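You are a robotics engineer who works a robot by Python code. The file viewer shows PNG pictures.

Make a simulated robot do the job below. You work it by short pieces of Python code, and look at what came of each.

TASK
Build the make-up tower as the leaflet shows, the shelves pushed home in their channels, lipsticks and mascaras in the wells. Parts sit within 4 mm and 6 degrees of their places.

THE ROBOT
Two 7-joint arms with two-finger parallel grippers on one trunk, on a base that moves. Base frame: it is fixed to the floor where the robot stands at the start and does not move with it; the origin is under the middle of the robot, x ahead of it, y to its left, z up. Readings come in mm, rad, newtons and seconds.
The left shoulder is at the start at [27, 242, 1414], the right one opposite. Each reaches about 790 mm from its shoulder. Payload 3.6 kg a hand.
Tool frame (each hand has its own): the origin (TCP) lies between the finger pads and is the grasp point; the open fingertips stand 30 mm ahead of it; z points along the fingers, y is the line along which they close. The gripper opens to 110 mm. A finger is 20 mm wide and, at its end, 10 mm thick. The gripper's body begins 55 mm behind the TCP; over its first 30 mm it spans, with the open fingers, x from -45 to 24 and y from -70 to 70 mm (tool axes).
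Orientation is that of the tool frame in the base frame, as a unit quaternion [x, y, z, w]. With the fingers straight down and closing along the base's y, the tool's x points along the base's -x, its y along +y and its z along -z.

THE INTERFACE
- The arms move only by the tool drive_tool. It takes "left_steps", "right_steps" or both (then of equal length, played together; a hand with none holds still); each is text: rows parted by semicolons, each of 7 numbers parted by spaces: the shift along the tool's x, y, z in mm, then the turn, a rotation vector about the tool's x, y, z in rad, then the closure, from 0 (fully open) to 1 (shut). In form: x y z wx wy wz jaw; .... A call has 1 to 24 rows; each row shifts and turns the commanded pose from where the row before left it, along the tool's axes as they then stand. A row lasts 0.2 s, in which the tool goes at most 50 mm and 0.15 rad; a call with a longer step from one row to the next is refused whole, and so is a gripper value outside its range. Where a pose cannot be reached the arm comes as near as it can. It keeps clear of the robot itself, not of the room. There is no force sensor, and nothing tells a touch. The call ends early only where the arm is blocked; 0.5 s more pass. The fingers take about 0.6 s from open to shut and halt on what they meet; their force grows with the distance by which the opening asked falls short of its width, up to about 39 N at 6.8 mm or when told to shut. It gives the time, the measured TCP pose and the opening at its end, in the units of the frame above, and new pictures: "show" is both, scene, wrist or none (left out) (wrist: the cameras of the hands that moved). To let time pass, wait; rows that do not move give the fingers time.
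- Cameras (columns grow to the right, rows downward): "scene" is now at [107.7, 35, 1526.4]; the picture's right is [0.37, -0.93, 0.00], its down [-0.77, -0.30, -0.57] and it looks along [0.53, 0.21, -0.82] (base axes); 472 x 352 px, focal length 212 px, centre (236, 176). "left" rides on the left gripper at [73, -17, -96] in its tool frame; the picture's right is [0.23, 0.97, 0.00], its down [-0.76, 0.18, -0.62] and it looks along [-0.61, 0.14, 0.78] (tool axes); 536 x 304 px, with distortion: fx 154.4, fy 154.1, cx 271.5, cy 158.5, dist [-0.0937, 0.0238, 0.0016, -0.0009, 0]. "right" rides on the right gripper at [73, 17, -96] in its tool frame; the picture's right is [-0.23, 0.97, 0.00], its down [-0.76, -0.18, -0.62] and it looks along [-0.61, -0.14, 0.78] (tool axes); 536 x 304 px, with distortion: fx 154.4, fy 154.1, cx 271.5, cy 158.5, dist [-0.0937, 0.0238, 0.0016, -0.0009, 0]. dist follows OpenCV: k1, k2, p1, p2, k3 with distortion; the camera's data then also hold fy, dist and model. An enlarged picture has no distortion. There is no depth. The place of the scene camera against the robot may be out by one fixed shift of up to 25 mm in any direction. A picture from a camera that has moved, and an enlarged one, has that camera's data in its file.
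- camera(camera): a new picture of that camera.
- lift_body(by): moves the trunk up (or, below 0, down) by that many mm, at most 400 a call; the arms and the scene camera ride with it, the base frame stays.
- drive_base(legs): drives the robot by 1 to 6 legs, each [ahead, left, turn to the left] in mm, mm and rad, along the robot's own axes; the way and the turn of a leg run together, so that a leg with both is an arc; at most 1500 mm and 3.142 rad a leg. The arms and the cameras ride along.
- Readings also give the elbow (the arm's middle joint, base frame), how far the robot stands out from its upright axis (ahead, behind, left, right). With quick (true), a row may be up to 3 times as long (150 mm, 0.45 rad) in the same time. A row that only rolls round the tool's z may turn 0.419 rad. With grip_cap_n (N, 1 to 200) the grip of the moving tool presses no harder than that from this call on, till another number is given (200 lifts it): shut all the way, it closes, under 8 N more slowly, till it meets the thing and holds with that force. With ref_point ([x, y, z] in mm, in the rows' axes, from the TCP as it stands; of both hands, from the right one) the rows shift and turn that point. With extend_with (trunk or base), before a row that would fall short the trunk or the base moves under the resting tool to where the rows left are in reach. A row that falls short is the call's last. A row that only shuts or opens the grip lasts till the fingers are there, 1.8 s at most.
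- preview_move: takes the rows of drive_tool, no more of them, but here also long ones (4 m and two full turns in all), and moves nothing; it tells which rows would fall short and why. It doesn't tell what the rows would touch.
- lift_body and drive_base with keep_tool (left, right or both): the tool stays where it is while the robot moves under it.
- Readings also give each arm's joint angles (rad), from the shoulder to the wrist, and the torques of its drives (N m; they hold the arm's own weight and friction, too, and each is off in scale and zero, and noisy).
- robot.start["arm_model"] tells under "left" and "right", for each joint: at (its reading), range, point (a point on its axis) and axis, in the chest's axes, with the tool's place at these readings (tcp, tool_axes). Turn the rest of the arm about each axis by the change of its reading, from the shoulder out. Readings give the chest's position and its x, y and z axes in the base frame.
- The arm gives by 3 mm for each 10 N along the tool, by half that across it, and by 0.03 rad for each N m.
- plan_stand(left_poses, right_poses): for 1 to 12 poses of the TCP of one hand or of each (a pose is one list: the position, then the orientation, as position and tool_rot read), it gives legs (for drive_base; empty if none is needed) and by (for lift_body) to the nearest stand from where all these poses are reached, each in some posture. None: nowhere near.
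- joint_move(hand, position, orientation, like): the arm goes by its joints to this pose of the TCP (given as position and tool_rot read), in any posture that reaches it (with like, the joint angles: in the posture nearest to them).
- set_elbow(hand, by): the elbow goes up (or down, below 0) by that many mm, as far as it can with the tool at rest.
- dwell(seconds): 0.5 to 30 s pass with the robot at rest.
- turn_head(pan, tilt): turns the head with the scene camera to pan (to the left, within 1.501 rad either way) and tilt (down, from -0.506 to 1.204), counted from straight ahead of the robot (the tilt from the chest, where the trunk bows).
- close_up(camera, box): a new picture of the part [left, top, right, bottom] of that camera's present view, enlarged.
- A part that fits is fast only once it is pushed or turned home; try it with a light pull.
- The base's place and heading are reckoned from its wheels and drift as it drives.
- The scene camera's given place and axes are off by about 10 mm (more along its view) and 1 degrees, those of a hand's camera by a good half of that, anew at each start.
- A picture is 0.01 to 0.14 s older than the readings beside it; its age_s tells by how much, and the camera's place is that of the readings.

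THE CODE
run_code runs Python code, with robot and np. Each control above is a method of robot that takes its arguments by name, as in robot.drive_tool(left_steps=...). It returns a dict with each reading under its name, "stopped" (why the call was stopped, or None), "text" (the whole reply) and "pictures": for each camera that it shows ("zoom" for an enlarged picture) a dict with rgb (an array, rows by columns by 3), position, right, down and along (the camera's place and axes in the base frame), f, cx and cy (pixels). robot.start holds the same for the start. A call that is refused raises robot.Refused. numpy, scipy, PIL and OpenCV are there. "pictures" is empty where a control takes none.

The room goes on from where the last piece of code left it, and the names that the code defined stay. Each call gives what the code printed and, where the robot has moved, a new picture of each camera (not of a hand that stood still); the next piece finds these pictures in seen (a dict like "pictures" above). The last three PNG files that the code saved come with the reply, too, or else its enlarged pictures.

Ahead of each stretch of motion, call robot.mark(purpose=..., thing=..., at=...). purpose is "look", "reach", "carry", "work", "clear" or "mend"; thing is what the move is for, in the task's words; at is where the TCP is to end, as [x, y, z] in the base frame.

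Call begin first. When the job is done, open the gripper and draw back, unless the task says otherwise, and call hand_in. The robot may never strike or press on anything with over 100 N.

Request:
begin()

```text
The code runs in /workdir/runs/start0.
time_s: 0.0
left_position: [349.6, 323.2, 1157.1]
left_tool_rot: [0.0, 1.0, 0.0, 0.0]
left_opening: 109.9
left_joint angles: [0.616, 1.098, -0.651, 2.15, 2.035, -2.225, 1.616]
left_joint torques: [8.52, 6.19, 6.33, 2.16, 0.02, 0.12, -0.05]
left_elbow: [136.9, 511.3, 1301.5]
right_position: [283.7, -26.3, 1140.1]
right_tool_rot: [0.0, 1.0, 0.0, 0.0]
right_opening: 110.3
right_joint angles: [1.103, 0.314, -1.412, 2.121, 1.986, -2.265, 2.539]
right_joint torques: [13.95, -0.86, 8.76, 3.28, 0.13, 0.13, 0.08]
right_elbow: [299.2, -309.4, 1275.7]
trunk travel left (down, up): [-528.0, 235.0]
robot x, y, heading: [-2.8, -2.8, -0.0]
stands out: [401.0, 270.0, 589.0, 372.0]
chest position: [7.5, -0.1, 1414.6]
chest axes: [[0.9998, 0.0, -0.0202], [0.0, 1.0, -0.0001], [0.0202, 0.0001, 0.9998]]
head pan, tilt: [0.377, 0.965]
at 0 s; pictures: scene, right, left
```

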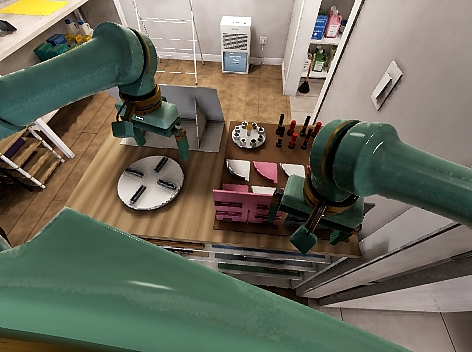

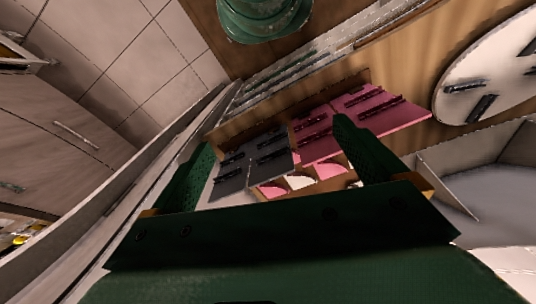

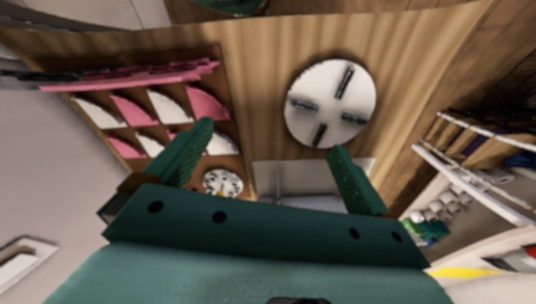

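```python
print(robot.start.keys())
print(robot.start['text'])
print(robot.start['arm_model'])
for k,v in robot.start['pictures'].items():
    print(k,{a:(b if a!='rgb' else b.shape) for a,b in v.items()})
r=robot.close_up(camera='scene',box=[100,70,340,250])
print(r['text'])
r=robot.close_up(camera='scene',box=[360,50,420,120])
r=robot.close_up(camera='scene',box=[200,100,380,240])
```

```text
dict_keys(['stopped', 'text', 'time_s', 'left_position', 'left_tool_rot', 'left_opening', 'left_joint angles', 'left_joint torques', 'left_elbow', 'right_position', 'right_tool_rot', 'right_opening', 'right_joint angles', 'right_joint torques', 'right_elbow', 'trunk travel left (down, up)', 'robot x, y, heading', 'stands out', 'chest position', 'chest axes', 'head pan, tilt', 'pictures', 'arm_model'])
time_s: 0.0
left_position: [349.6, 323.2, 1157.1]
left_tool_rot: [0.0, 1.0, 0.0, 0.0]
left_opening: 109.9
left_joint angles: [0.616, 1.098, -0.651, 2.15, 2.035, -2.225, 1.616]
left_joint torques: [8.52, 6.19, 6.33, 2.16, 0.02, 0.12, -0.05]
left_elbow: [136.9, 511.3, 1301.5]
right_position: [283.7, -26.3, 1140.1]
right_tool_rot: [0.0, 1.0, 0.0, 0.0]
right_opening: 110.3
right_joint angles: [1.103, 0.314, -1.412, 2.121, 1.986, -2.265, 2.539]
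right_joint torques: [13.95, -0.86, 8.76, 3.28, 0.13, 0.13, 0.08]
right_elbow: [299.2, -309.4, 1275.7]
trunk travel left (down, up): [-528.0, 235.0]
robot x, y, heading: [-2.8, -2.8, -0.0]
stands out: [401.0, 270.0, 589.0, 372.0]
chest position: [7.5, -0.1, 1414.6]
chest axes: [[0.9998, 0.0, -0.0202], [0.0, 1.0, -0.0001], [0.0202, 0.0001, 0.9998]]
head pan, tilt: [0.377, 0.965]
{'left': {'at': [0.61558, 1.09834, -0.65014, 2.1499, 2.03593, -2.22582, 1.61687], 'range': [[-1.15192, 2.96706], [-0.40143, 2.56563], [-2.56563, 2.56563], [0.03491, 2.51327], [-2.86234, 2.86234], [-2.86234, 2.86234], [-3.00197, 3.00197]], 'point': [[19.5, 173.5, 0.3], [19.5, 241.5, 0.3], [44.1, 324.9, -34.5], [129.6, 511.3, -115.0], [212.2, 462.5, -103.5], [341.6, 321.9, -60.4], [342.7, 321.9, -115.4]], 'axis': [[0.0, -1.0, -0.0001], [0.8162, -0.0001, 0.5778], [-0.2629, -0.8905, 0.3713], [-0.0846, -0.3621, -0.9283], [-0.6605, 0.7179, -0.2198], [-0.8749, 0.0395, 0.4827], [-0.0201, -0.0002, 0.9998]], 'slides': [False, False, False, False, False, False, False], 'tcp': [345.4, 321.9, -250.4], 'tool_axes': [[-0.9998, -0.0003, -0.0201], [-0.0003, 1.0, 0.0002], [0.0201, 0.0002, -0.9998]]}, 'right': {'at': [1.10392, 0.31346, -1.4118, 2.1197, 1.98671, -2.26579, 2.53963], 'range': [[-1.15192, 2.96706], [-0.40143, 2.56563], [-2.56563, 2.56563], [0.03491, 2.51327], [-2.86234, 2.86234], [-2.86234, 2.86234], [-3.00197, 3.00197]], 'point': [[19.5, -173.9, 0.2], [19.5, -241.9, 0.2], [99.0, -270.8, -39.8], [294.6, -310.7, -133.2], [307.1, -215.4, -122.8], [277.6, -27.0, -78.3], [278.7, -27.0, -133.3]], 'axis': [[0.0, -1.0, -0.0001], [-0.4498, 0.0001, -0.8931], [0.8496, -0.3083, -0.428], [0.4005, -0.1508, 0.9038], [-0.1506, 0.9621, 0.2273], [0.5005, 0.7139, -0.4897], [0.0205, 0.0004, -0.9998]], 'slides': [False, False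, False, False, False, False, False], 'tcp': [281.5, -26.9, -268.3], 'tool_axes': [[-0.9998, 0.0001, -0.0205], [0.0001, 1.0, 0.0004], [0.0205, 0.0004, -0.9998]]}}
scene {'position': array([ 107.7,   35. , 1526.4]), 'right': array([ 0.3676, -0.93  ,  0.    ]), 'down': array([-0.7651, -0.3024, -0.5685]), 'along': array([ 0.5287,  0.209 , -0.8227]), 'f': 211.8, 'cx': 236.0, 'cy': 176.0, 'age_s': 0.11, 'rgb': (352, 472, 3)}
right {'position': array([ 209.8,  -10.1, 1235.9]), 'right': array([0.2281, 0.9736, 0.0021]), 'down': array([ 0.761 , -0.1796,  0.6234]), 'along': array([ 0.6073, -0.1406, -0.7819]), 'f': 154.4, 'cx': 271.5, 'cy': 158.5, 'fy': 154.1, 'dist': array([-0.0937,  0.0238,  0.0016, -0.0009,  0.    ]), 'model': 'radial', 'age_s': 0.103, 'rgb': (304, 536, 3)}
left {'position': array([ 276.5,  306.2, 1252.8]), 'right': array([-2.265e-01,  9.740e-01, -7.000e-04]), 'down': array([0.7619, 0.1777, 0.6228]), 'along': array([ 0.6067,  0.1405, -0.7824]), 'f': 154.4, 'cx': 271.5, 'cy': 158.5, 'fy': 154.1, 'dist': array([-0.0937,  0.0238,  0.0016, -0.0009,  0.    ]), 'model': 'radial', 'age_s': 0.087, 'rgb': (304, 536, 3)}
1.96 times; it has an f, cx and cy of its own
at 0 s; pictures: 002_zoom.png, 003_zoom.png, 004_zoom.png
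```

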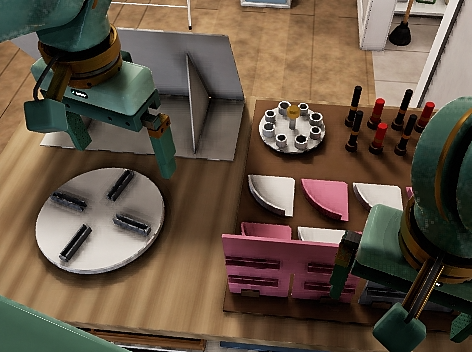

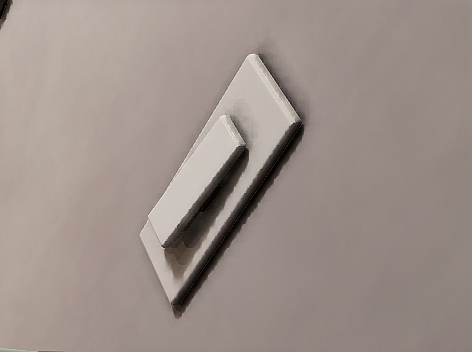

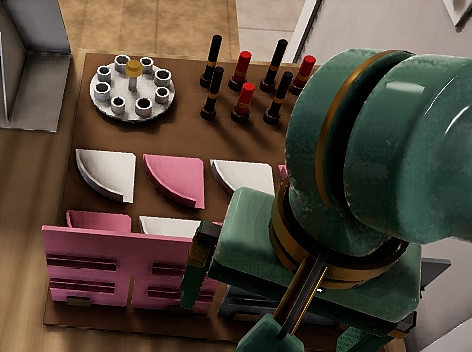

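```python
r=robot.close_up(camera='scene',box=[110,70,240,165])
r=robot.close_up(camera='left',box=[220,120,400,230])
r=robot.close_up(camera='right',box=[390,80,536,260])
```

```text
at 0 s; pictures: 005_zoom.png, 006_zoom.png, 007_zoom.png
```

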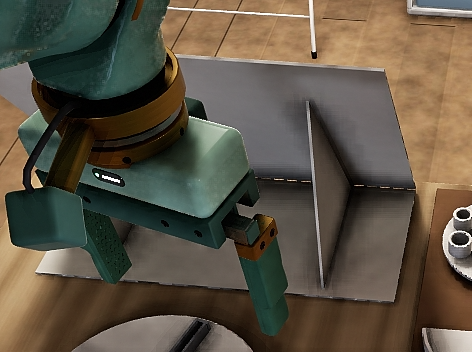

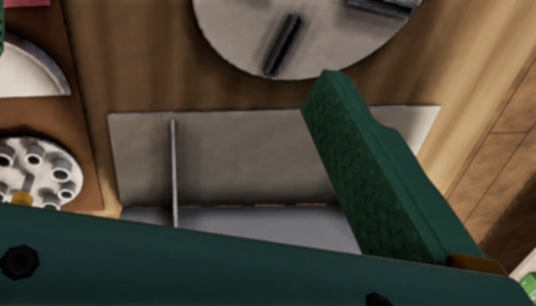

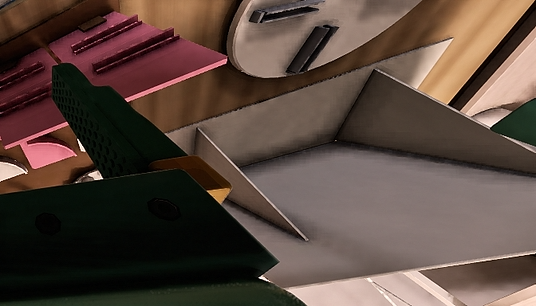

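```python
import numpy as np, cv2
from scipy.spatial.transform import Rotation as R
from PIL import Image, ImageDraw
np.set_printoptions(precision=3,suppress=True,linewidth=160)
def ray(p,u,v):
    if 'dist' in p and p.get('dist') is not None:
        K=np.array([[p['f'],0,p['cx']],[0,p.get('fy',p['f']),p['cy']],[0,0,1]])
        xy=cv2.undistortPointsIter(np.array([[[u,v]]],float),K,np.array(p['dist'],float),None,None,(3,100,1e-9))[0,0]
    else: xy=np.array([(u-p['cx'])/p['f'],(v-p['cy'])/p.get('fy',p['f'])])
    d=np.array(p['right'])*xy[0]+np.array(p['down'])*xy[1]+np.array(p['along'])
    return np.array(p['position'],float),d/np.linalg.norm(d)
def onz(p,u,v,z):
    o,d=ray(p,u,v); return o+d*(z-o[2])/d[2]
def onplane(p,u,v,p0,n):
    o,d=ray(p,u,v); n=np.array(n,float); return o+d*np.dot(np.array(p0)-o,n)/np.dot(d,n)
def tri(*obs):
    A=np.zeros((3,3));b=np.zeros(3);rs=[]
    for p,u,v in obs:
        o,d=ray(p,u,v);M=np.eye(3)-np.outer(d,d);A+=M;b+=M@o;rs.append((o,M))
    X=np.linalg.solve(A,b)
    return X,[round(float(np.linalg.norm(M@(X-o))),1) for o,M in rs]
def proj(p,X):
    X=np.atleast_2d(np.array(X,float))-np.array(p['position'])
    c=np.stack([X@np.array(p['right']),X@np.array(p['down']),X@np.array(p['along'])],1)
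    x=c[:,0]/c[:,2];y=c[:,1]/c[:,2]
    if 'dist' in p and p.get('dist') is not None:
        k1,k2,p1,p2,k3=p['dist'];r2=x*x+y*y;f=1+k1*r2+k2*r2**2+k3*r2**3
        x,y=x*f+2*p1*x*y+p2*(r2+2*x*x),y*f+p1*(r2+2*y*y)+2*p2*x*y
    return np.stack([x*p['f']+p['cx'],y*p.get('fy',p['f'])+p['cy']],1)
def zoom(cam,box):
    r=robot.close_up(camera=cam,box=[int(b) for b in box]); return r['pictures']['zoom']
def save(p,name,s=2,grid=True):
    im=Image.fromarray(p['rgb'] if isinstance(p,dict) else p); w,h=im.size
    im=im.resize((w*s,h*s),Image.BICUBIC)
    if grid:
        d=ImageDraw.Draw(im)
        for x in range(0,w,50):
            d.line([(x*s+s/2,0),(x*s+s/2,8)],fill=(255,255,0)); d.text((x*s+3,8),str(x),fill=(255,255,0))
        for y in range(0,h,50):
            d.line([(0,y*s+s/2),(8,y*s+s/2)],fill=(255,255,0)); d.text((10,y*s-4),str(y),fill=(255,255,0))
    im.save(name)
zA=zoom('scene',[110,70,240,165]); zB=zoom('left',[220,120,400,230]); zC=zoom('right',[390,80,536,260])
for z in (zA,zB,zC): print({a:(b if a!='rgb' else b.shape) for a,b in z.items()})
print('stand near right corner',tri((zA,394,302),(zB,107,113)))
print('stand near left corner',tri((zA,35,273),(zB,441,105),(zC,453,39)))
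print('gusset foot',tri((zA,323,288),(zB,173,119),(zC,197,127)))
print('gusset top',tri((zA,308,99),(zC,308,239)))
print('back right',tri((zA,415,190),(zB,121,207)))
```

```text
{'position': array([ 107.7,   35. , 1526.4]), 'right': array([ 0.368, -0.93 ,  0.   ]), 'down': array([-0.765, -0.302, -0.569]), 'along': array([ 0.529,  0.209, -0.823]), 'f': 768.9, 'cx': 457.5, 'cy': 388.4, 'age_s': 0.11, 'rgb': (352, 472, 3)}
{'position': array([ 276.5,  306.2, 1252.8]), 'right': array([-0.227,  0.974, -0.001]), 'down': array([0.762, 0.178, 0.623]), 'along': array([ 0.607,  0.141, -0.782]), 'f': 399.1, 'cx': 157.0, 'cy': 107.3, 'age_s': 0.087, 'rgb': (306, 536, 3)}
{'position': array([ 209.8,  -10.1, 1235.9]), 'right': array([0.228, 0.974, 0.002]), 'down': array([ 0.761, -0.18 ,  0.623]), 'along': array([ 0.607, -0.141, -0.782]), 'f': 238.2, 'cx': -44.6, 'cy': 134.9, 'age_s': 0.103, 'rgb': (306, 536, 3)}
stand near right corner (array([621.637, 318.045, 849.033]), [6.1, 6.1])
stand near left corner (array([509.254, 740.4  , 844.269]), [5.9, 3.2, 2.8])
gusset foot (array([611.465, 406.422, 845.805]), [7.5, 3.9, 4.0])
gusset top (array([ 674.725,  425.733, 1056.365]), [7.1, 7.1])
back right (array([809.385, 370.856, 849.072]), [4.2, 4.2])
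at 0 s; pictures: 008_zoom.png, 009_zoom.png, 010_zoom.png
```

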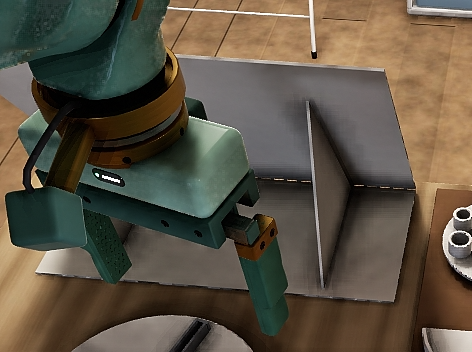

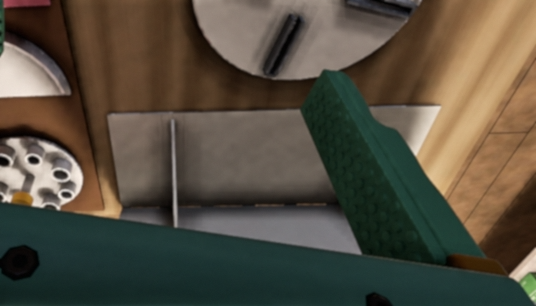

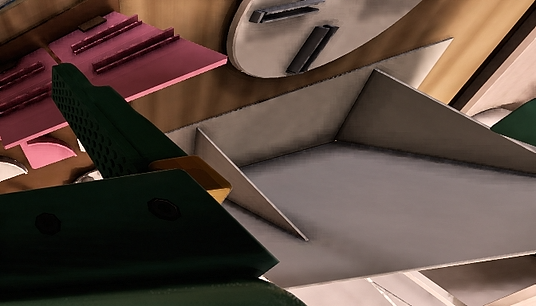

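```python
S=robot.start['pictures']['scene'];L0=robot.start['pictures']['left'];R0=robot.start['pictures']['right']
save(S,'s.png',3);save(L0,'l.png',3);save(R0,'r.png',3)
for uv in [(65,208),(215,241),(360,256),(110,135),(230,122),(300,124)]:
    print(uv,onz(S,*uv,848))
p0=np.array([809,371,849.]);e=np.array([509-622,740-318,0.]);e/=np.linalg.norm(e)
u=np.array([675,426,1056.])-p0;u-=e*(u@e);u/=np.linalg.norm(u);n=np.cross(e,u);print(e,u,n)
print(onplane(zA,384,69,p0,n),onplane(zA,180,57,p0,n))
```

```text
(65, 208) [194.548 717.558 848.   ]
(215, 241) [282.849 176.783 848.   ]
(360, 256) [ 405.186 -259.067  848.   ]
(110, 135) [543.804 816.348 848.   ]
(230, 122) [821.732 347.741 848.   ]
(300, 124) [929.597  37.208 848.   ]
[-0.259  0.966  0.   ] [-0.47  -0.126  0.874] [0.844 0.226 0.486]
[ 662.09   324.375 1125.633] [ 614.971  506.755 1122.653]
at 0 s; pictures: s.png, l.png, r.png
```

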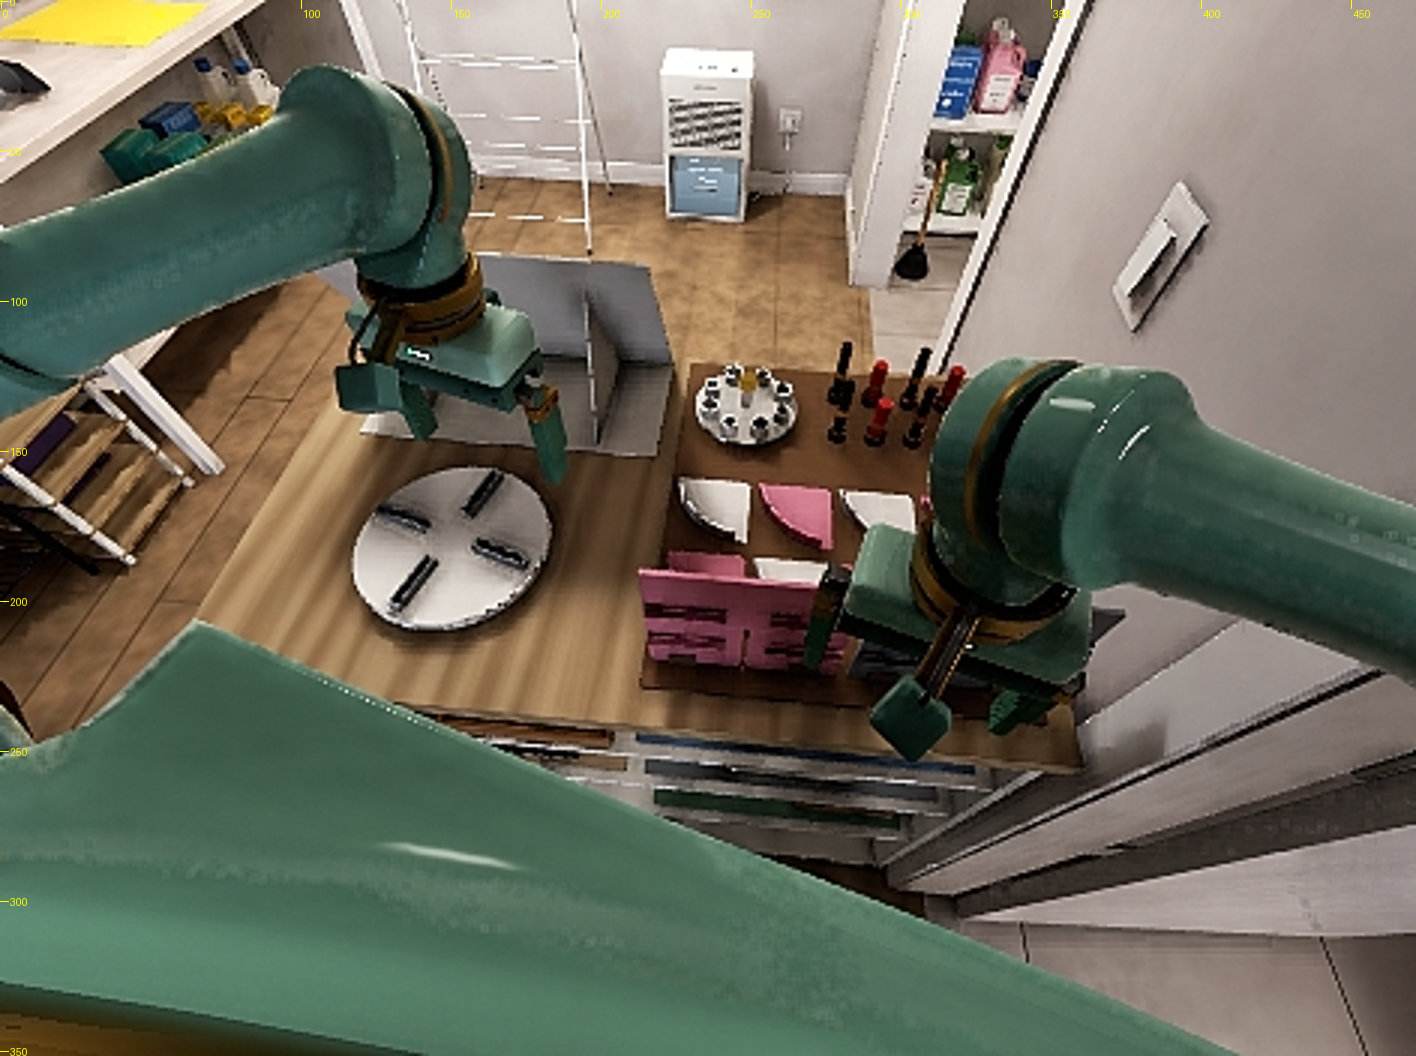

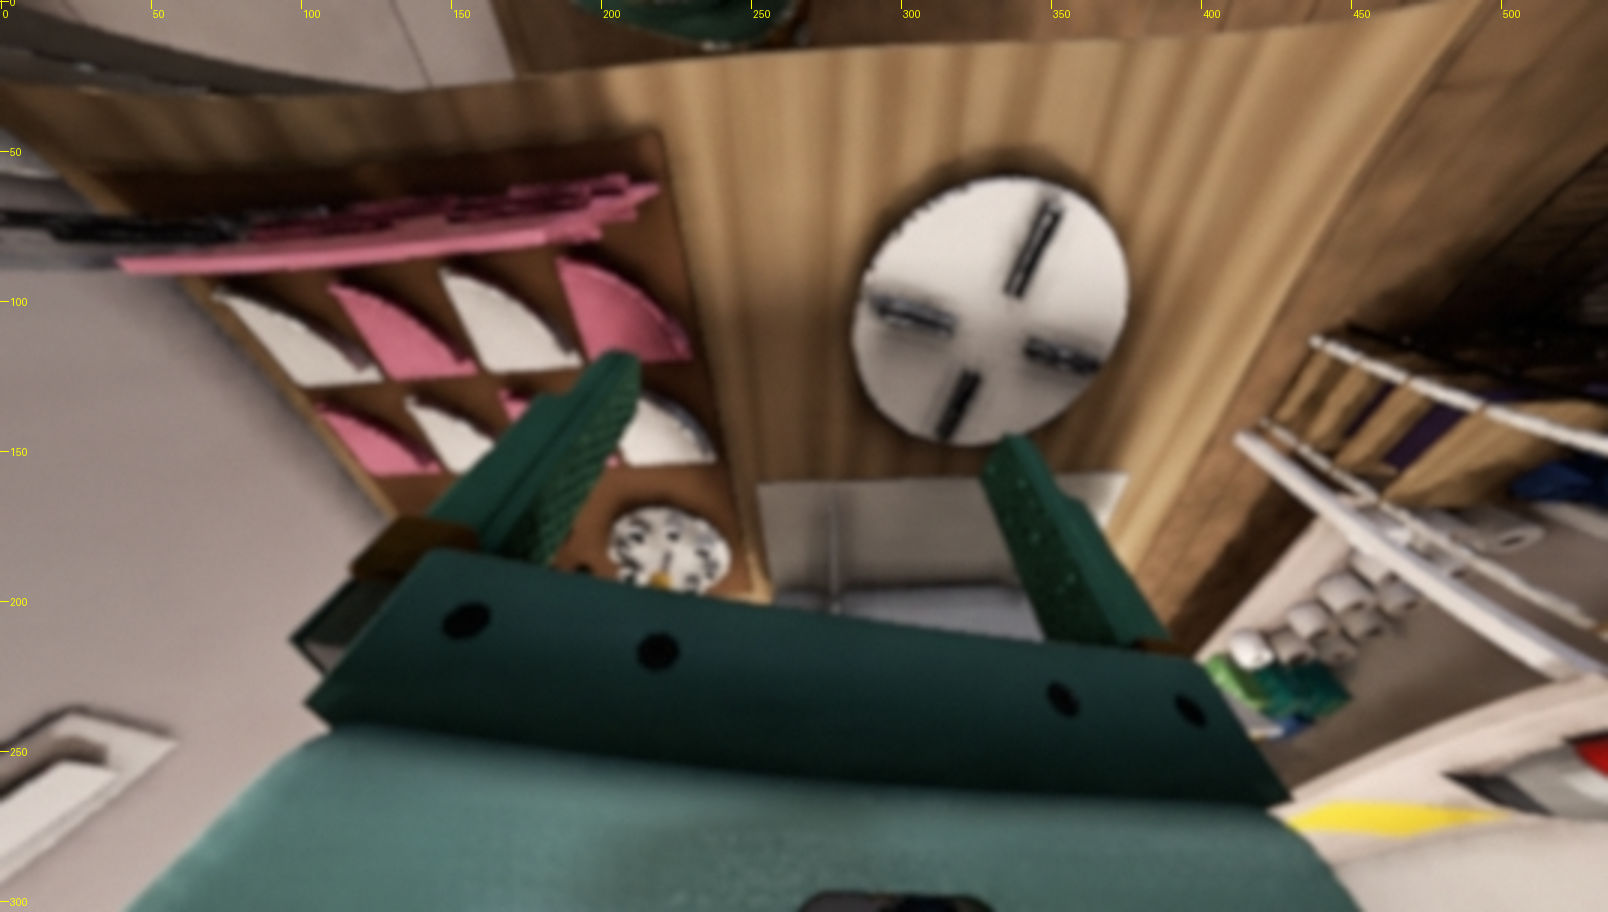

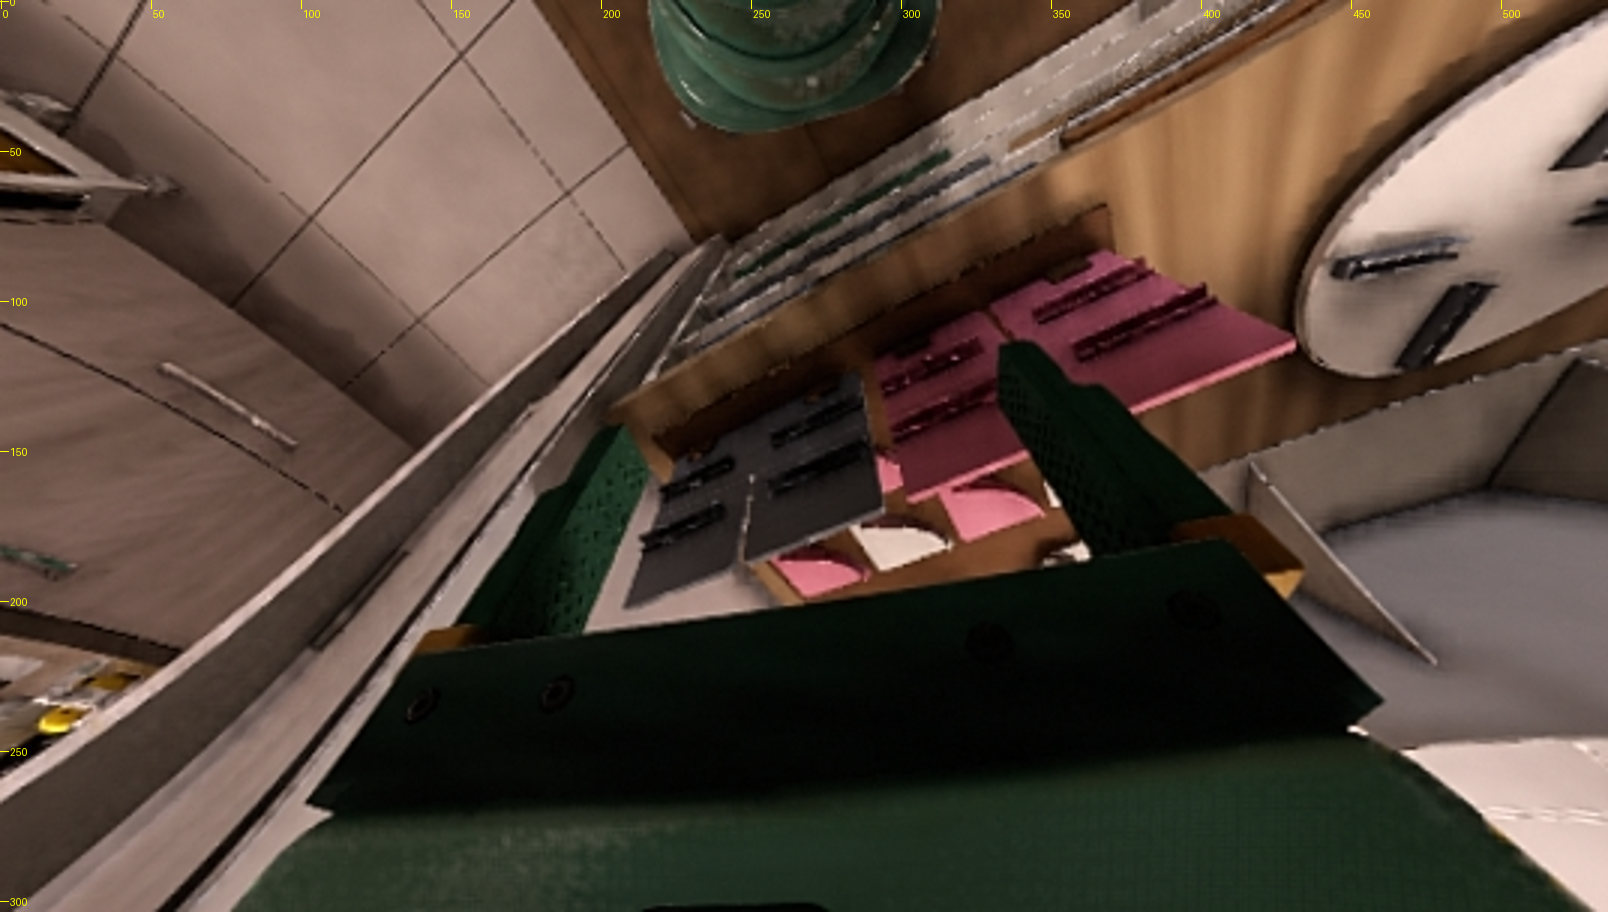

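```python
TH=np.radians(15.0);H=np.array([np.cos(TH),np.sin(TH),0]);E=np.array([-np.sin(TH),np.cos(TH),0]);Z=np.array([0,0,1.])
def ab(X): X=np.array(X,float); return np.array([X@H,X@E,X[2]])
def W(a,b,z): return a*H+b*E+z*Z
def quat(zdir,xdir):
    z=np.array(zdir,float);z/=np.linalg.norm(z);x=np.array(xdir,float);x-=z*(x@z);x/=np.linalg.norm(x)
    return R.from_matrix(np.stack([x,np.cross(z,x),z],1))
for nm,uv in dict(disc=(150.5,183),top=(248.5,136),mas1=(280,131),mas2=(278.5,144),lip=(315,133),mat_nl=(213,229),mat_fl=(230,121),sh1=(249,162),sh2=(276,164),tabR=(360,256),tabL=(65,208)).items():
    print(nm,ab(onz(S,*uv,850)))
for uv in [(219,43),(252,160),(375,157),(489,0),(170,25),(70,100)]: print('L',uv,ab(onz(L0,*uv,847)))
print('base front',ab(onz(R0,250,44,100)),ab(onz(R0,285,38,100)),ab(onz(R0,225,35,100)),ab(onz(R0,250,44,250)),ab(onz(R0,285,38,250)))
qd=quat(-Z,-H).as_quat()
for a,b,z in [(850,-200,900),(780,-100,900),(780,50,900),(650,-250,870),(480,400,1000)]:
    try:
        r=robot.plan_stand(right_poses=[list(W(a,b,z))+list(qd)]); print(a,b,z,r['text'])
    except Exception as ex: print(ex)
```

```text
disc [508.24  378.075 850.   ]
top [799.461  28.793 850.   ]
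mas1 [ 847.569 -111.011  850.   ]
mas2 [ 765.99  -104.315  850.   ]
lip [ 852.689 -267.973  850.   ]
mat_nl [356.912 110.644 850.   ]
mat_fl [888.383 123.777 850.   ]
sh1 [652.248  14.791 850.   ]
sh2 [654.459 -94.395 850.   ]
tabR [ 323.705 -354.045  850.   ]
tabL [372.868 640.878 850.   ]
L (219, 43) [341.885 109.505 847.   ]
L (252, 160) [673.465 146.872 847.   ]
L (375, 157) [673.713 572.789 847.   ]
L (489, 0) [296.561 638.457 847.   ]
L (170, 25) [303.422  13.049 847.   ]
L (70, 100) [ 441.87  -336.101  847.   ]
base front [ 146.863 -181.178  100.   ] [219.912  20.56  100.   ] [  34.512 -286.676  100.   ] [ 153.885 -165.712  250.   ] [217.287   9.386 250.   ]
850 -200 900 legs: [[1050.0, 450.0, 0.0]]
by: 0.0
780 -100 900 legs: [[75.0, 0.0, 0.0], [0.0, 0.0, 1.047]]
by: -300.0
780 50 900 legs: [[0.0, 150.0, 0.0], [0.0, 0.0, 1.047]]
by: -400.0
650 -250 870 legs: [[75.0, 0.0, 0.0], [0.0, 0.0, 0.262]]
by: -300.0
480 400 1000 legs: [[0.0, 375.0, 0.0]]
by: -200.0
at 0 s; pictures: scene
```

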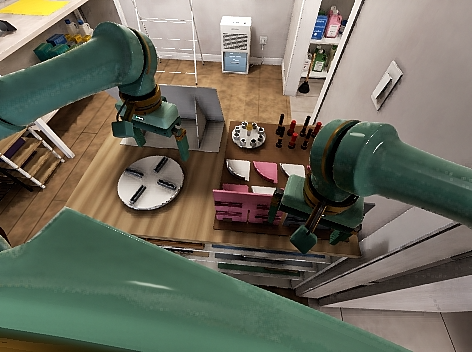

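```python
z1=zoom('scene',[110,150,190,215]);z2=zoom('scene',[205,170,290,235]);z3=zoom('scene',[225,105,325,165])
save(z1,'a.png');save(z2,'b.png');save(z3,'c.png')
```

```text
at 0 s; pictures: a.png, b.png, c.png
```

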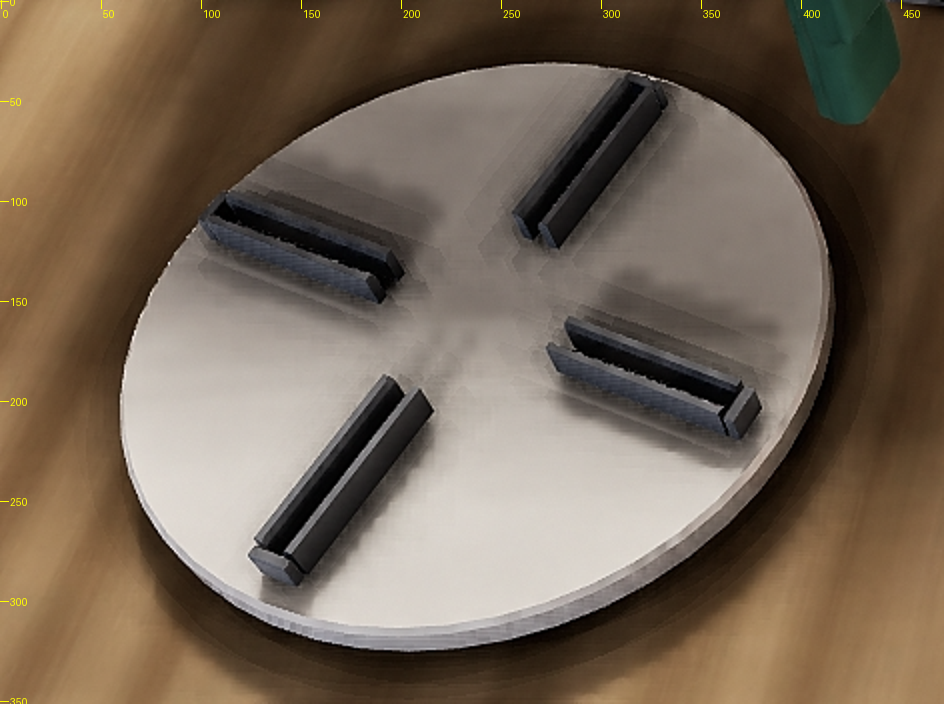

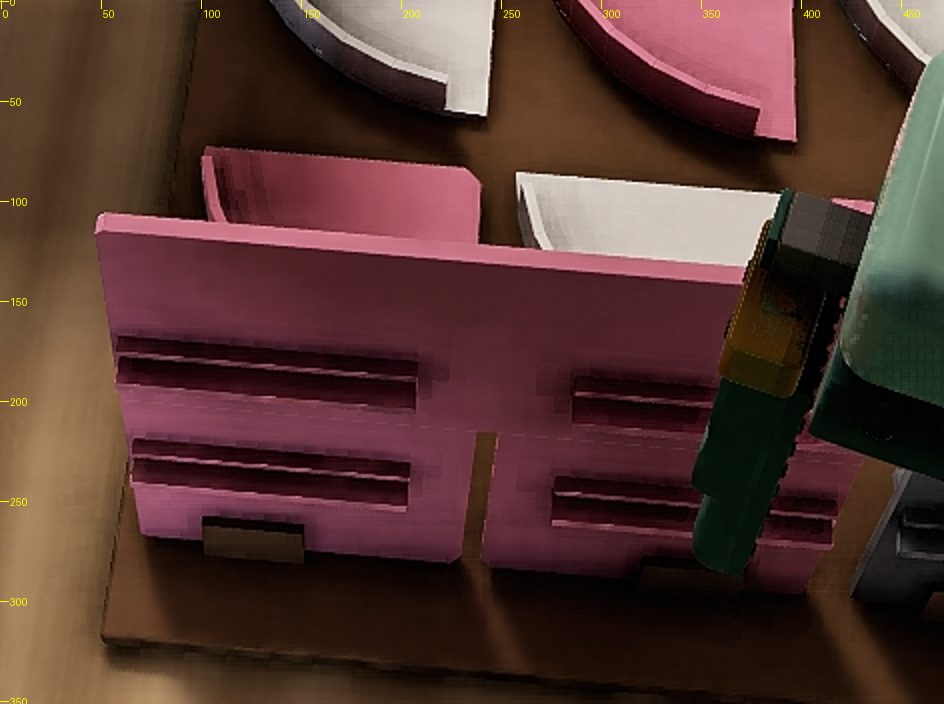

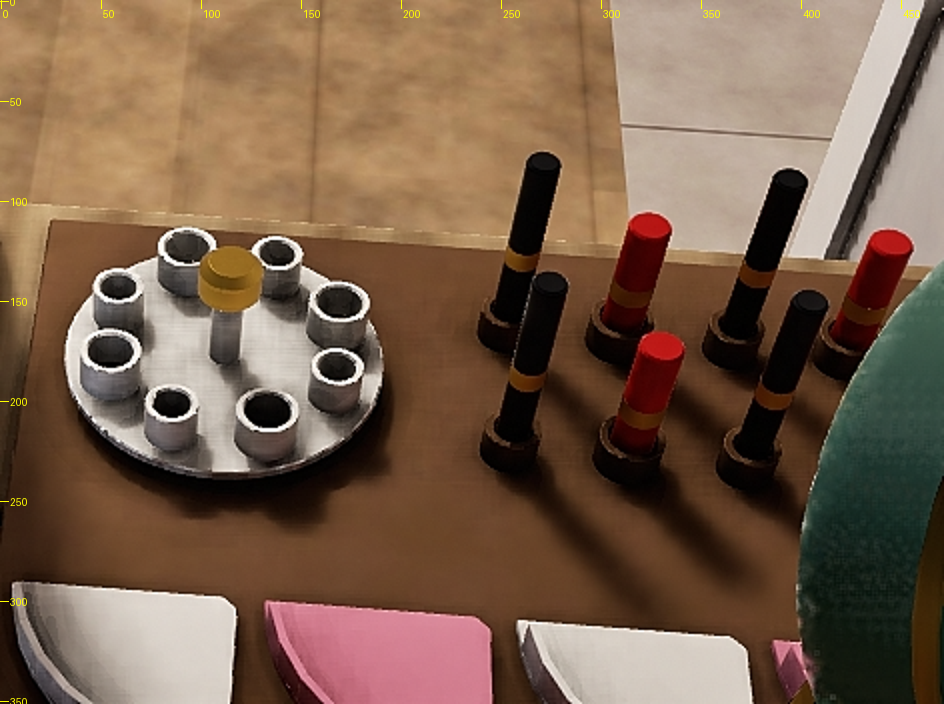

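```python
z4=zoom('right',[280,70,440,175]);z5=zoom('right',[195,115,310,210]);z6=zoom('left',[275,50,385,155])
save(z4,'a.png');save(z5,'b.png');save(z6,'c.png')
```

```text
at 0 s; pictures: a.png, b.png, c.png
```

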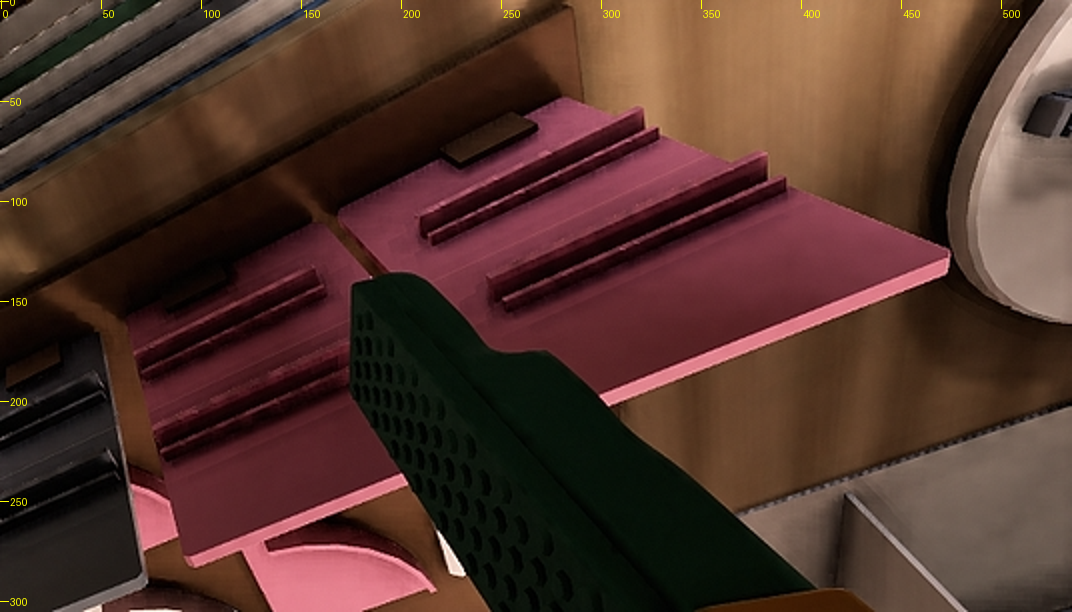

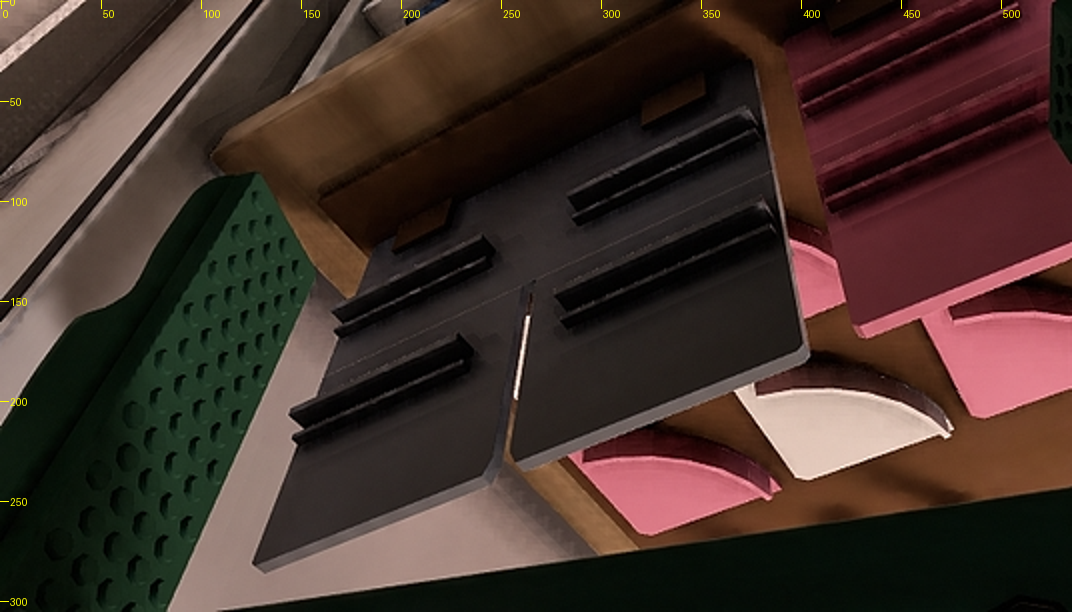

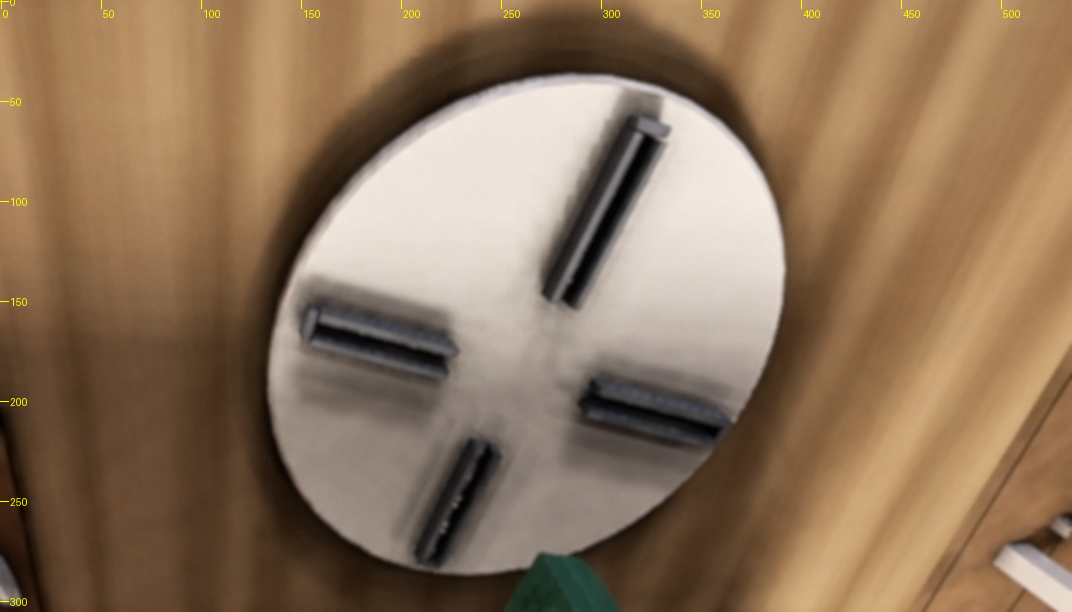

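```python
import time
from scipy.optimize import least_squares
AM=robot.start['arm_model']
state=dict(robot.start)
def upd(r):
    for k,v in r.items():
        if k not in('pictures','text'): state[k]=v
    return r
def chest():
    return np.array(state['chest position']),np.array(state['chest axes']).T
def fk(hand,q,ch=None,allp=False):
    m=AM[hand];Rm=np.eye(3);t=np.zeros(3);pts=[]
    for i in range(7):
        p=np.array(m['point'][i]);pts.append(Rm@p+t)
        Ri=R.from_rotvec(np.array(m['axis'][i])*(q[i]-m['at'][i])).as_matrix()
        t=t+Rm@(p-Ri@p);Rm=Rm@Ri
    P=Rm@np.array(m['tcp'])+t;O=Rm@np.array(m['tool_axes']).T
    c,A=ch if ch is not None else chest()
    if allp: return A@P+c,A@O,[A@p+c for p in pts]
    return A@P+c,A@O
def ik(hand,P,O,q0,ch=None,w=0.3):
    rg=np.array(AM[hand]['range']);q0=np.clip(np.array(q0,float),rg[:,0]+.03,rg[:,1]-.03)
    def f(q):
        p,o=fk(hand,q,ch);return np.r_[p-P,200*R.from_matrix(o@O.T).as_rotvec(),w*(q-q0)]
    s=least_squares(f,q0,bounds=(rg[:,0]+.02,rg[:,1]-.02));return s.x,np.linalg.norm(s.fun[:6])
def pose(hand): return np.array(state[hand+'_position'],float),R.from_quat(state[hand+'_tool_rot'])
for h in('left','right'):
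    p,o,pts=fk(h,state[h+'_joint angles'],allp=True);print(h,p,pts[1],pts[3],pts[5],np.linalg.norm(pts[3]-pts[1]),np.linalg.norm(pts[5]-pts[3]))
def mkrows(hand,wps,step=45,ang=0.14,start=None,jaw0=None):
    """wps: list of (P,Rot,jaw[,step]); straight segments"""
    p,o=start if start is not None else pose(hand);rows=[]
    j=jaw0 if jaw0 is not None else JAW[hand]
    for wp in wps:
        P,O,J=wp[:3];st=wp[3] if len(wp)>3 else step
        P=np.array(P,float);O=o if O is None else O;J=j if J is None else J
        rv=(o.inv()*O).as_rotvec()
        n=max(1,int(np.ceil(np.linalg.norm(P-p)/st-1e-9)),int(np.ceil(np.linalg.norm(rv)/ang-1e-9)))
        d=(P-p)/n
        for i in range(n):
            rows.append(np.r_[o.inv().apply(d),rv/n,j+(J-j)*(i+1)/n]);o=o*R.from_rotvec(rv/n)
        p=P;j=J
    return rows
def txt(rows): return '; '.join(' '.join('%.5f'%x for x in r) for r in rows)
JAW={'left':0.,'right':0.}
r=robot.preview_move(left_steps=txt(mkrows('left',[(W(700,380,1250),quat(-Z+0.4*H,H),0)],step=4000,ang=7)));print(r['text'])
r=robot.preview_move(left_steps=txt(mkrows('left',[(W(760,380,1280),quat(-Z+1.0*H,E),0)],step=4000,ang=7)));print(r['text'])
r=robot.preview_move(right_steps=txt(mkrows('right',[(W(830,-200,900),quat(-Z+1.0*H,-H),0)],step=4000,ang=7)));print(r['text'])
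```

```text
left [ 347.833  321.555 1157.135] [  27.002  241.4   1414.482] [ 134.849  511.126 1296.9  ] [ 347.81   321.605 1347.173] 313.38230109317465 289.47839599244867
right [ 283.057  -27.093 1140.48 ] [  27.   -242.   1414.43] [ 299.187 -310.978 1275.268] [ 283.123  -27.291 1330.52 ] 313.38425052981023 289.4627939576619
every row is in reach
every row is in reach
right hand would fall short: row 1 (row 1: the arm is stretched; short by 262.0 mm and 0.349 rad; the last pose is in reach with the trunk moved by -500.0 mm; with extend_with the robot looks for a place from which the rows are in reach)
at 0 s; pictures: scene
```

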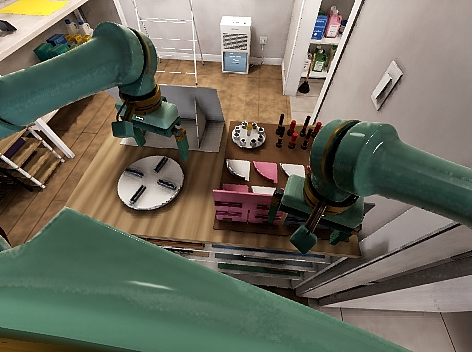

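```python
def campose(hand,P,O):
    s=1 if hand=='left' else -1
    p0=robot.start['pictures'][hand];P0=np.array(robot.start[hand+'_position']);O0=R.from_quat(robot.start[hand+'_tool_rot'])
    d={k:p0[k] for k in('f','fy','cx','cy','dist')}
    d['position']=P+O.apply(O0.inv().apply(p0['position']-P0))
    for k in('right','down','along'): d[k]=O.apply(O0.inv().apply(p0[k]))
    return d
cor=[W(715,146,1120),W(715,575,1120),W(868,146,849),W(868,575,849)];cen=np.mean(cor,0)
sh=np.array([27,241.4,1414.5])
for tilt in(0.2,0.35,0.5,0.65):
  for z in (1200,1250,1300):
    O=quat(-Z*np.cos(tilt)+H*np.sin(tilt),H)
    for a in range(860,600,-5):
        P=W(a,340,z)
        if np.linalg.norm(P-190*O.apply([0,0,1])-sh)<592:break
    c=campose('left',P,O);v=c['position']-cen
    print(tilt,z,a,ab(c['position']).round(),'ang',np.degrees(np.arcsin(v@n/np.linalg.norm(v))).round(),np.linalg.norm(v).round(),proj(c,cor).round().tolist())
```

```text
0.2 1200 705 [ 758.  357. 1308.] ang 23.0 326.0 [[398.0, 151.0], [61.0, 79.0], [350.0, 58.0], [182.0, 11.0]]
0.2 1250 705 [ 758.  357. 1358.] ang 24.0 375.0 [[377.0, 139.0], [108.0, 81.0], [341.0, 60.0], [191.0, 19.0]]
0.2 1300 700 [ 753.  357. 1408.] ang 24.0 426.0 [[362.0, 128.0], [134.0, 78.0], [335.0, 61.0], [199.0, 23.0]]
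0.35 1200 730 [ 766.  357. 1315.] ang 25.0 331.0 [[387.0, 172.0], [73.0, 114.0], [336.0, 88.0], [185.0, 51.0]]
0.35 1250 730 [ 766.  357. 1365.] ang 25.0 381.0 [[366.0, 162.0], [112.0, 112.0], [329.0, 90.0], [193.0, 56.0]]
0.35 1300 730 [ 766.  357. 1415.] ang 26.0 431.0 [[352.0, 154.0], [137.0, 111.0], [323.0, 91.0], [199.0, 61.0]]
0.5 1200 755 [ 773.  357. 1319.] ang 26.0 335.0 [[380.0, 195.0], [72.0, 144.0], [327.0, 114.0], [185.0, 82.0]]
0.5 1250 760 [ 778.  357. 1369.] ang 27.0 385.0 [[359.0, 187.0], [111.0, 144.0], [320.0, 117.0], [192.0, 89.0]]
0.5 1300 755 [ 773.  357. 1419.] ang 27.0 435.0 [[345.0, 177.0], [135.0, 139.0], [315.0, 117.0], [197.0, 91.0]]
0.65 1200 780 [ 780.  357. 1320.] ang 27.0 336.0 [[378.0, 219.0], [61.0, 175.0], [320.0, 139.0], [182.0, 110.0]]
0.65 1250 780 [ 780.  357. 1370.] ang 27.0 386.0 [[357.0, 208.0], [103.0, 170.0], [314.0, 140.0], [189.0, 115.0]]
0.65 1300 780 [ 780.  357. 1420.] ang 28.0 436.0 [[342.0, 200.0], [129.0, 167.0], [308.0, 141.0], [194.0, 118.0]]
at 0 s; pictures: none, as the robot has not moved
```

```python
def run(hand,rows,show=None,**kw):
    r=None
    for i in range(0,len(rows),24):
        k={hand+'_steps':txt(rows[i:i+24])};k.update(kw)
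        if show: k['show']=show
        r=upd(robot.drive_tool(**k));JAW[hand]=float(rows[min(i+23,len(rows)-1)][6])
        if r['stopped']: print('STOPPED',r['stopped'],r['text']);break
    return r
def prev(hand,rows):
    return robot.preview_move(**{hand+'_steps':txt(rows[:24])})['text']
tilt=0.25
for dy in(-0.23,0,0.23):
    O=quat(-Z*np.cos(tilt)+H*np.sin(tilt),H)*R.from_rotvec([0,0,dy]);P=W(712,345,1235)
    c=campose('left',P,O);print(dy,proj(c,cor).round().tolist(),(pose('left')[1].inv()*O).as_rotvec())
O=quat(-Z*np.cos(tilt)+H*np.sin(tilt),H)*R.from_rotvec([0,0,-0.2])
o0=pose('left')[1];om=o0*R.from_rotvec((o0.inv()*O).as_rotvec()*0.5)
rows=mkrows('left',[(W(570,290,1225),om,0),(P,O,0)])
print(len(rows),prev('left',rows))
```

```text
-0.23 [[361.0, 167.0], [80.0, 43.0], [336.0, 86.0], [198.0, 8.0]] [-0.341  0.005  2.632]
0 [[381.0, 149.0], [104.0, 92.0], [341.0, 70.0], [192.0, 31.0]] [-0.359  0.047  2.859]
0.23 [[399.0, 126.0], [126.0, 127.0], [342.0, 52.0], [190.0, 53.0]] [-0.376  0.094  3.086]
20 every row is in reach
at 0 s; pictures: scene
```

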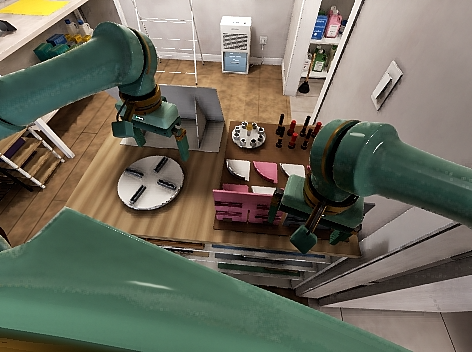

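```python
O=quat(-Z*np.cos(tilt)+H*np.sin(tilt),H)*R.from_rotvec([0,0,0.15])
om=o0*R.from_rotvec((o0.inv()*O).as_rotvec()*0.5)
rows=mkrows('left',[(W(570,290,1225),om,0),(P,O,0)],ang=0.148)
print(len(rows),prev('left',rows))
robot.mark(purpose='look',thing='leaflet',at=list(P))
r=run('left',rows,show='both');print(r['text'])
LF=r['pictures']['left']
zl=zoom('left',[110,35,410,150]);save(zl,'a.png')
```

```text
22 every row is in reach
time_s: 5.0
left_position: [598.0, 516.0, 1235.9]
left_tool_rot: [0.991, 0.056, 0.119, -0.026]
left_opening: 109.9
left_joint angles: [1.293, 0.628, -0.476, 0.646, 1.3, -1.958, -2.648]
left_joint torques: [16.06, 2.85, 2.44, 5.51, 0.04, 0.37, 0.0]
left_elbow: [283.6, 414.4, 1361.5]
right_position: [283.8, -26.2, 1140.4]
right_tool_rot: [0.0, 1.0, 0.0, 0.0]
right_opening: 110.3
right_joint angles: [1.107, 0.314, -1.412, 2.121, 1.99, -2.265, 2.539]
right_joint torques: [13.67, -0.22, 8.67, 3.14, 0.07, 0.13, 0.07]
right_elbow: [301.2, -311.5, 1275.8]
left joints allow a turn about the tool's z of: [0.349, -5.76]
trunk travel left (down, up): [-528.0, 235.0]
robot x, y, heading: [-2.8, -2.8, -0.0]
stands out: [666.0, 270.0, 587.0, 372.0]
chest position: [7.5, 0.1, 1414.3]
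chest axes: [[0.9998, 0.0, -0.0202], [0.0, 1.0, -0.0003], [0.0202, 0.0003, 0.9998]]
head pan, tilt: [0.377, 0.965]
at 5 s; pictures: scene, left, a.png
```

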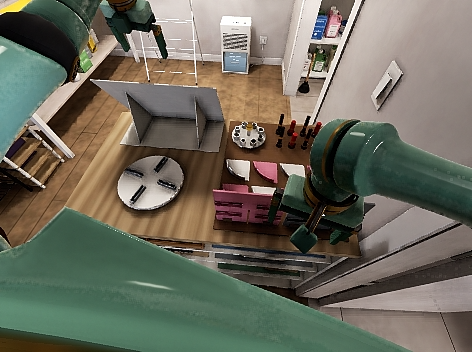

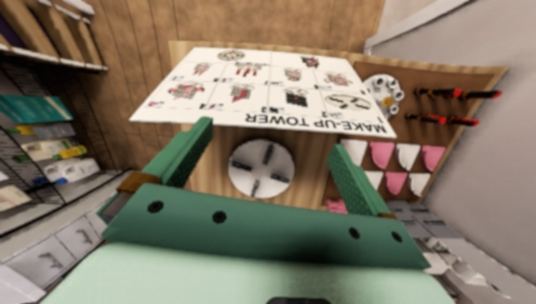

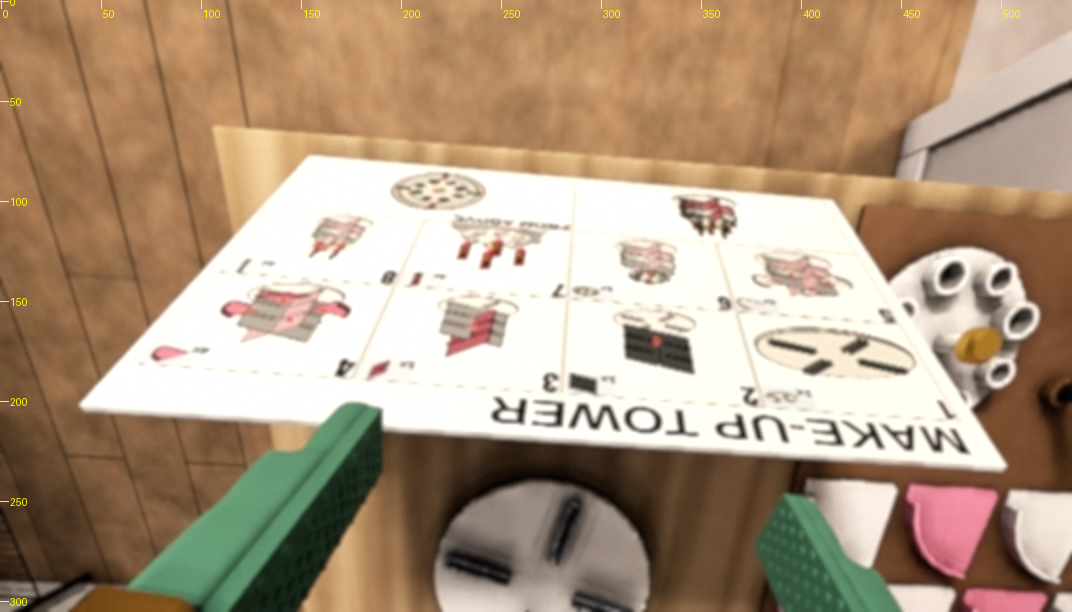

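```python
import os
# leaflet corners in zl (2x picture coords/2)
def px(u,v): return ((u-0.5)/2,(v-0.5)/2)
cs=[px(1006,466),px(82,405),px(309,155),px(833,200)] # TL,TR,BR,BL of the leaflet
rs=[ray(zl,*c) for c in cs]
o=rs[0][0];D=np.array([r_[1] for r_ in rs])
# parallelogram: l0 d0 + l2 d2 = l1 d1 + l3 d3
l=np.linalg.solve(np.stack([D[1],-D[2],D[3]],1),D[0]);l=np.r_[1,l]
sc=(849-o[2])/((l[2]*D[2][2]+l[3]*D[3][2])/2);C=o+sc*l[:,None]*D
print([ab(c).round() for c in C],np.linalg.norm(C[1]-C[0]),np.linalg.norm(C[3]-C[0]))
tiles=[]
for x in range(125,390,55):
    for y in (42,68,92):
        tiles.append(zoom('left',[x,y,x+84,y+46]))
print(tiles[0]['f'],tiles[0]['rgb'].shape)
Wd,Ht=1760,1280
def mosaic(tiles):
    gu,gv=np.meshgrid((np.arange(Wd)+.5)/Wd,(np.arange(Ht)+.5)/Ht)
    X=C[0]+gu.reshape(-1,1)*(C[1]-C[0])+gv.reshape(-1,1)*(C[3]-C[0])
    acc=np.zeros((Ht,Wd,3));ws=np.zeros((Ht,Wd))
    for t in tiles:
        uv=proj(t,X).reshape(Ht,Wd,2).astype(np.float32);h,w=t['rgb'].shape[:2]
        im=t['rgb'].astype(np.float32);im=im*(240/np.percentile(im,90))
        wv=np.clip(np.minimum(np.minimum(uv[...,0],w-1-uv[...,0]),np.minimum(uv[...,1],h-1-uv[...,1])),0,40)
        acc+=cv2.remap(im,uv[...,0],uv[...,1],cv2.INTER_CUBIC)*wv[...,None];ws+=wv
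    return np.clip(acc/np.maximum(ws,1e-6)[...,None],0,255).astype(np.uint8)
M=mosaic(tiles);Image.fromarray(M).save('leaf.png')
```

```text
[array([ 710.,  134., 1115.]), array([ 707.,  564., 1111.]), array([860., 563., 847.]), array([863., 134., 851.])] 429.3366892007719 305.31626001816517
847.5 (306, 536, 3)
at 5 s; pictures: leaf.png
```

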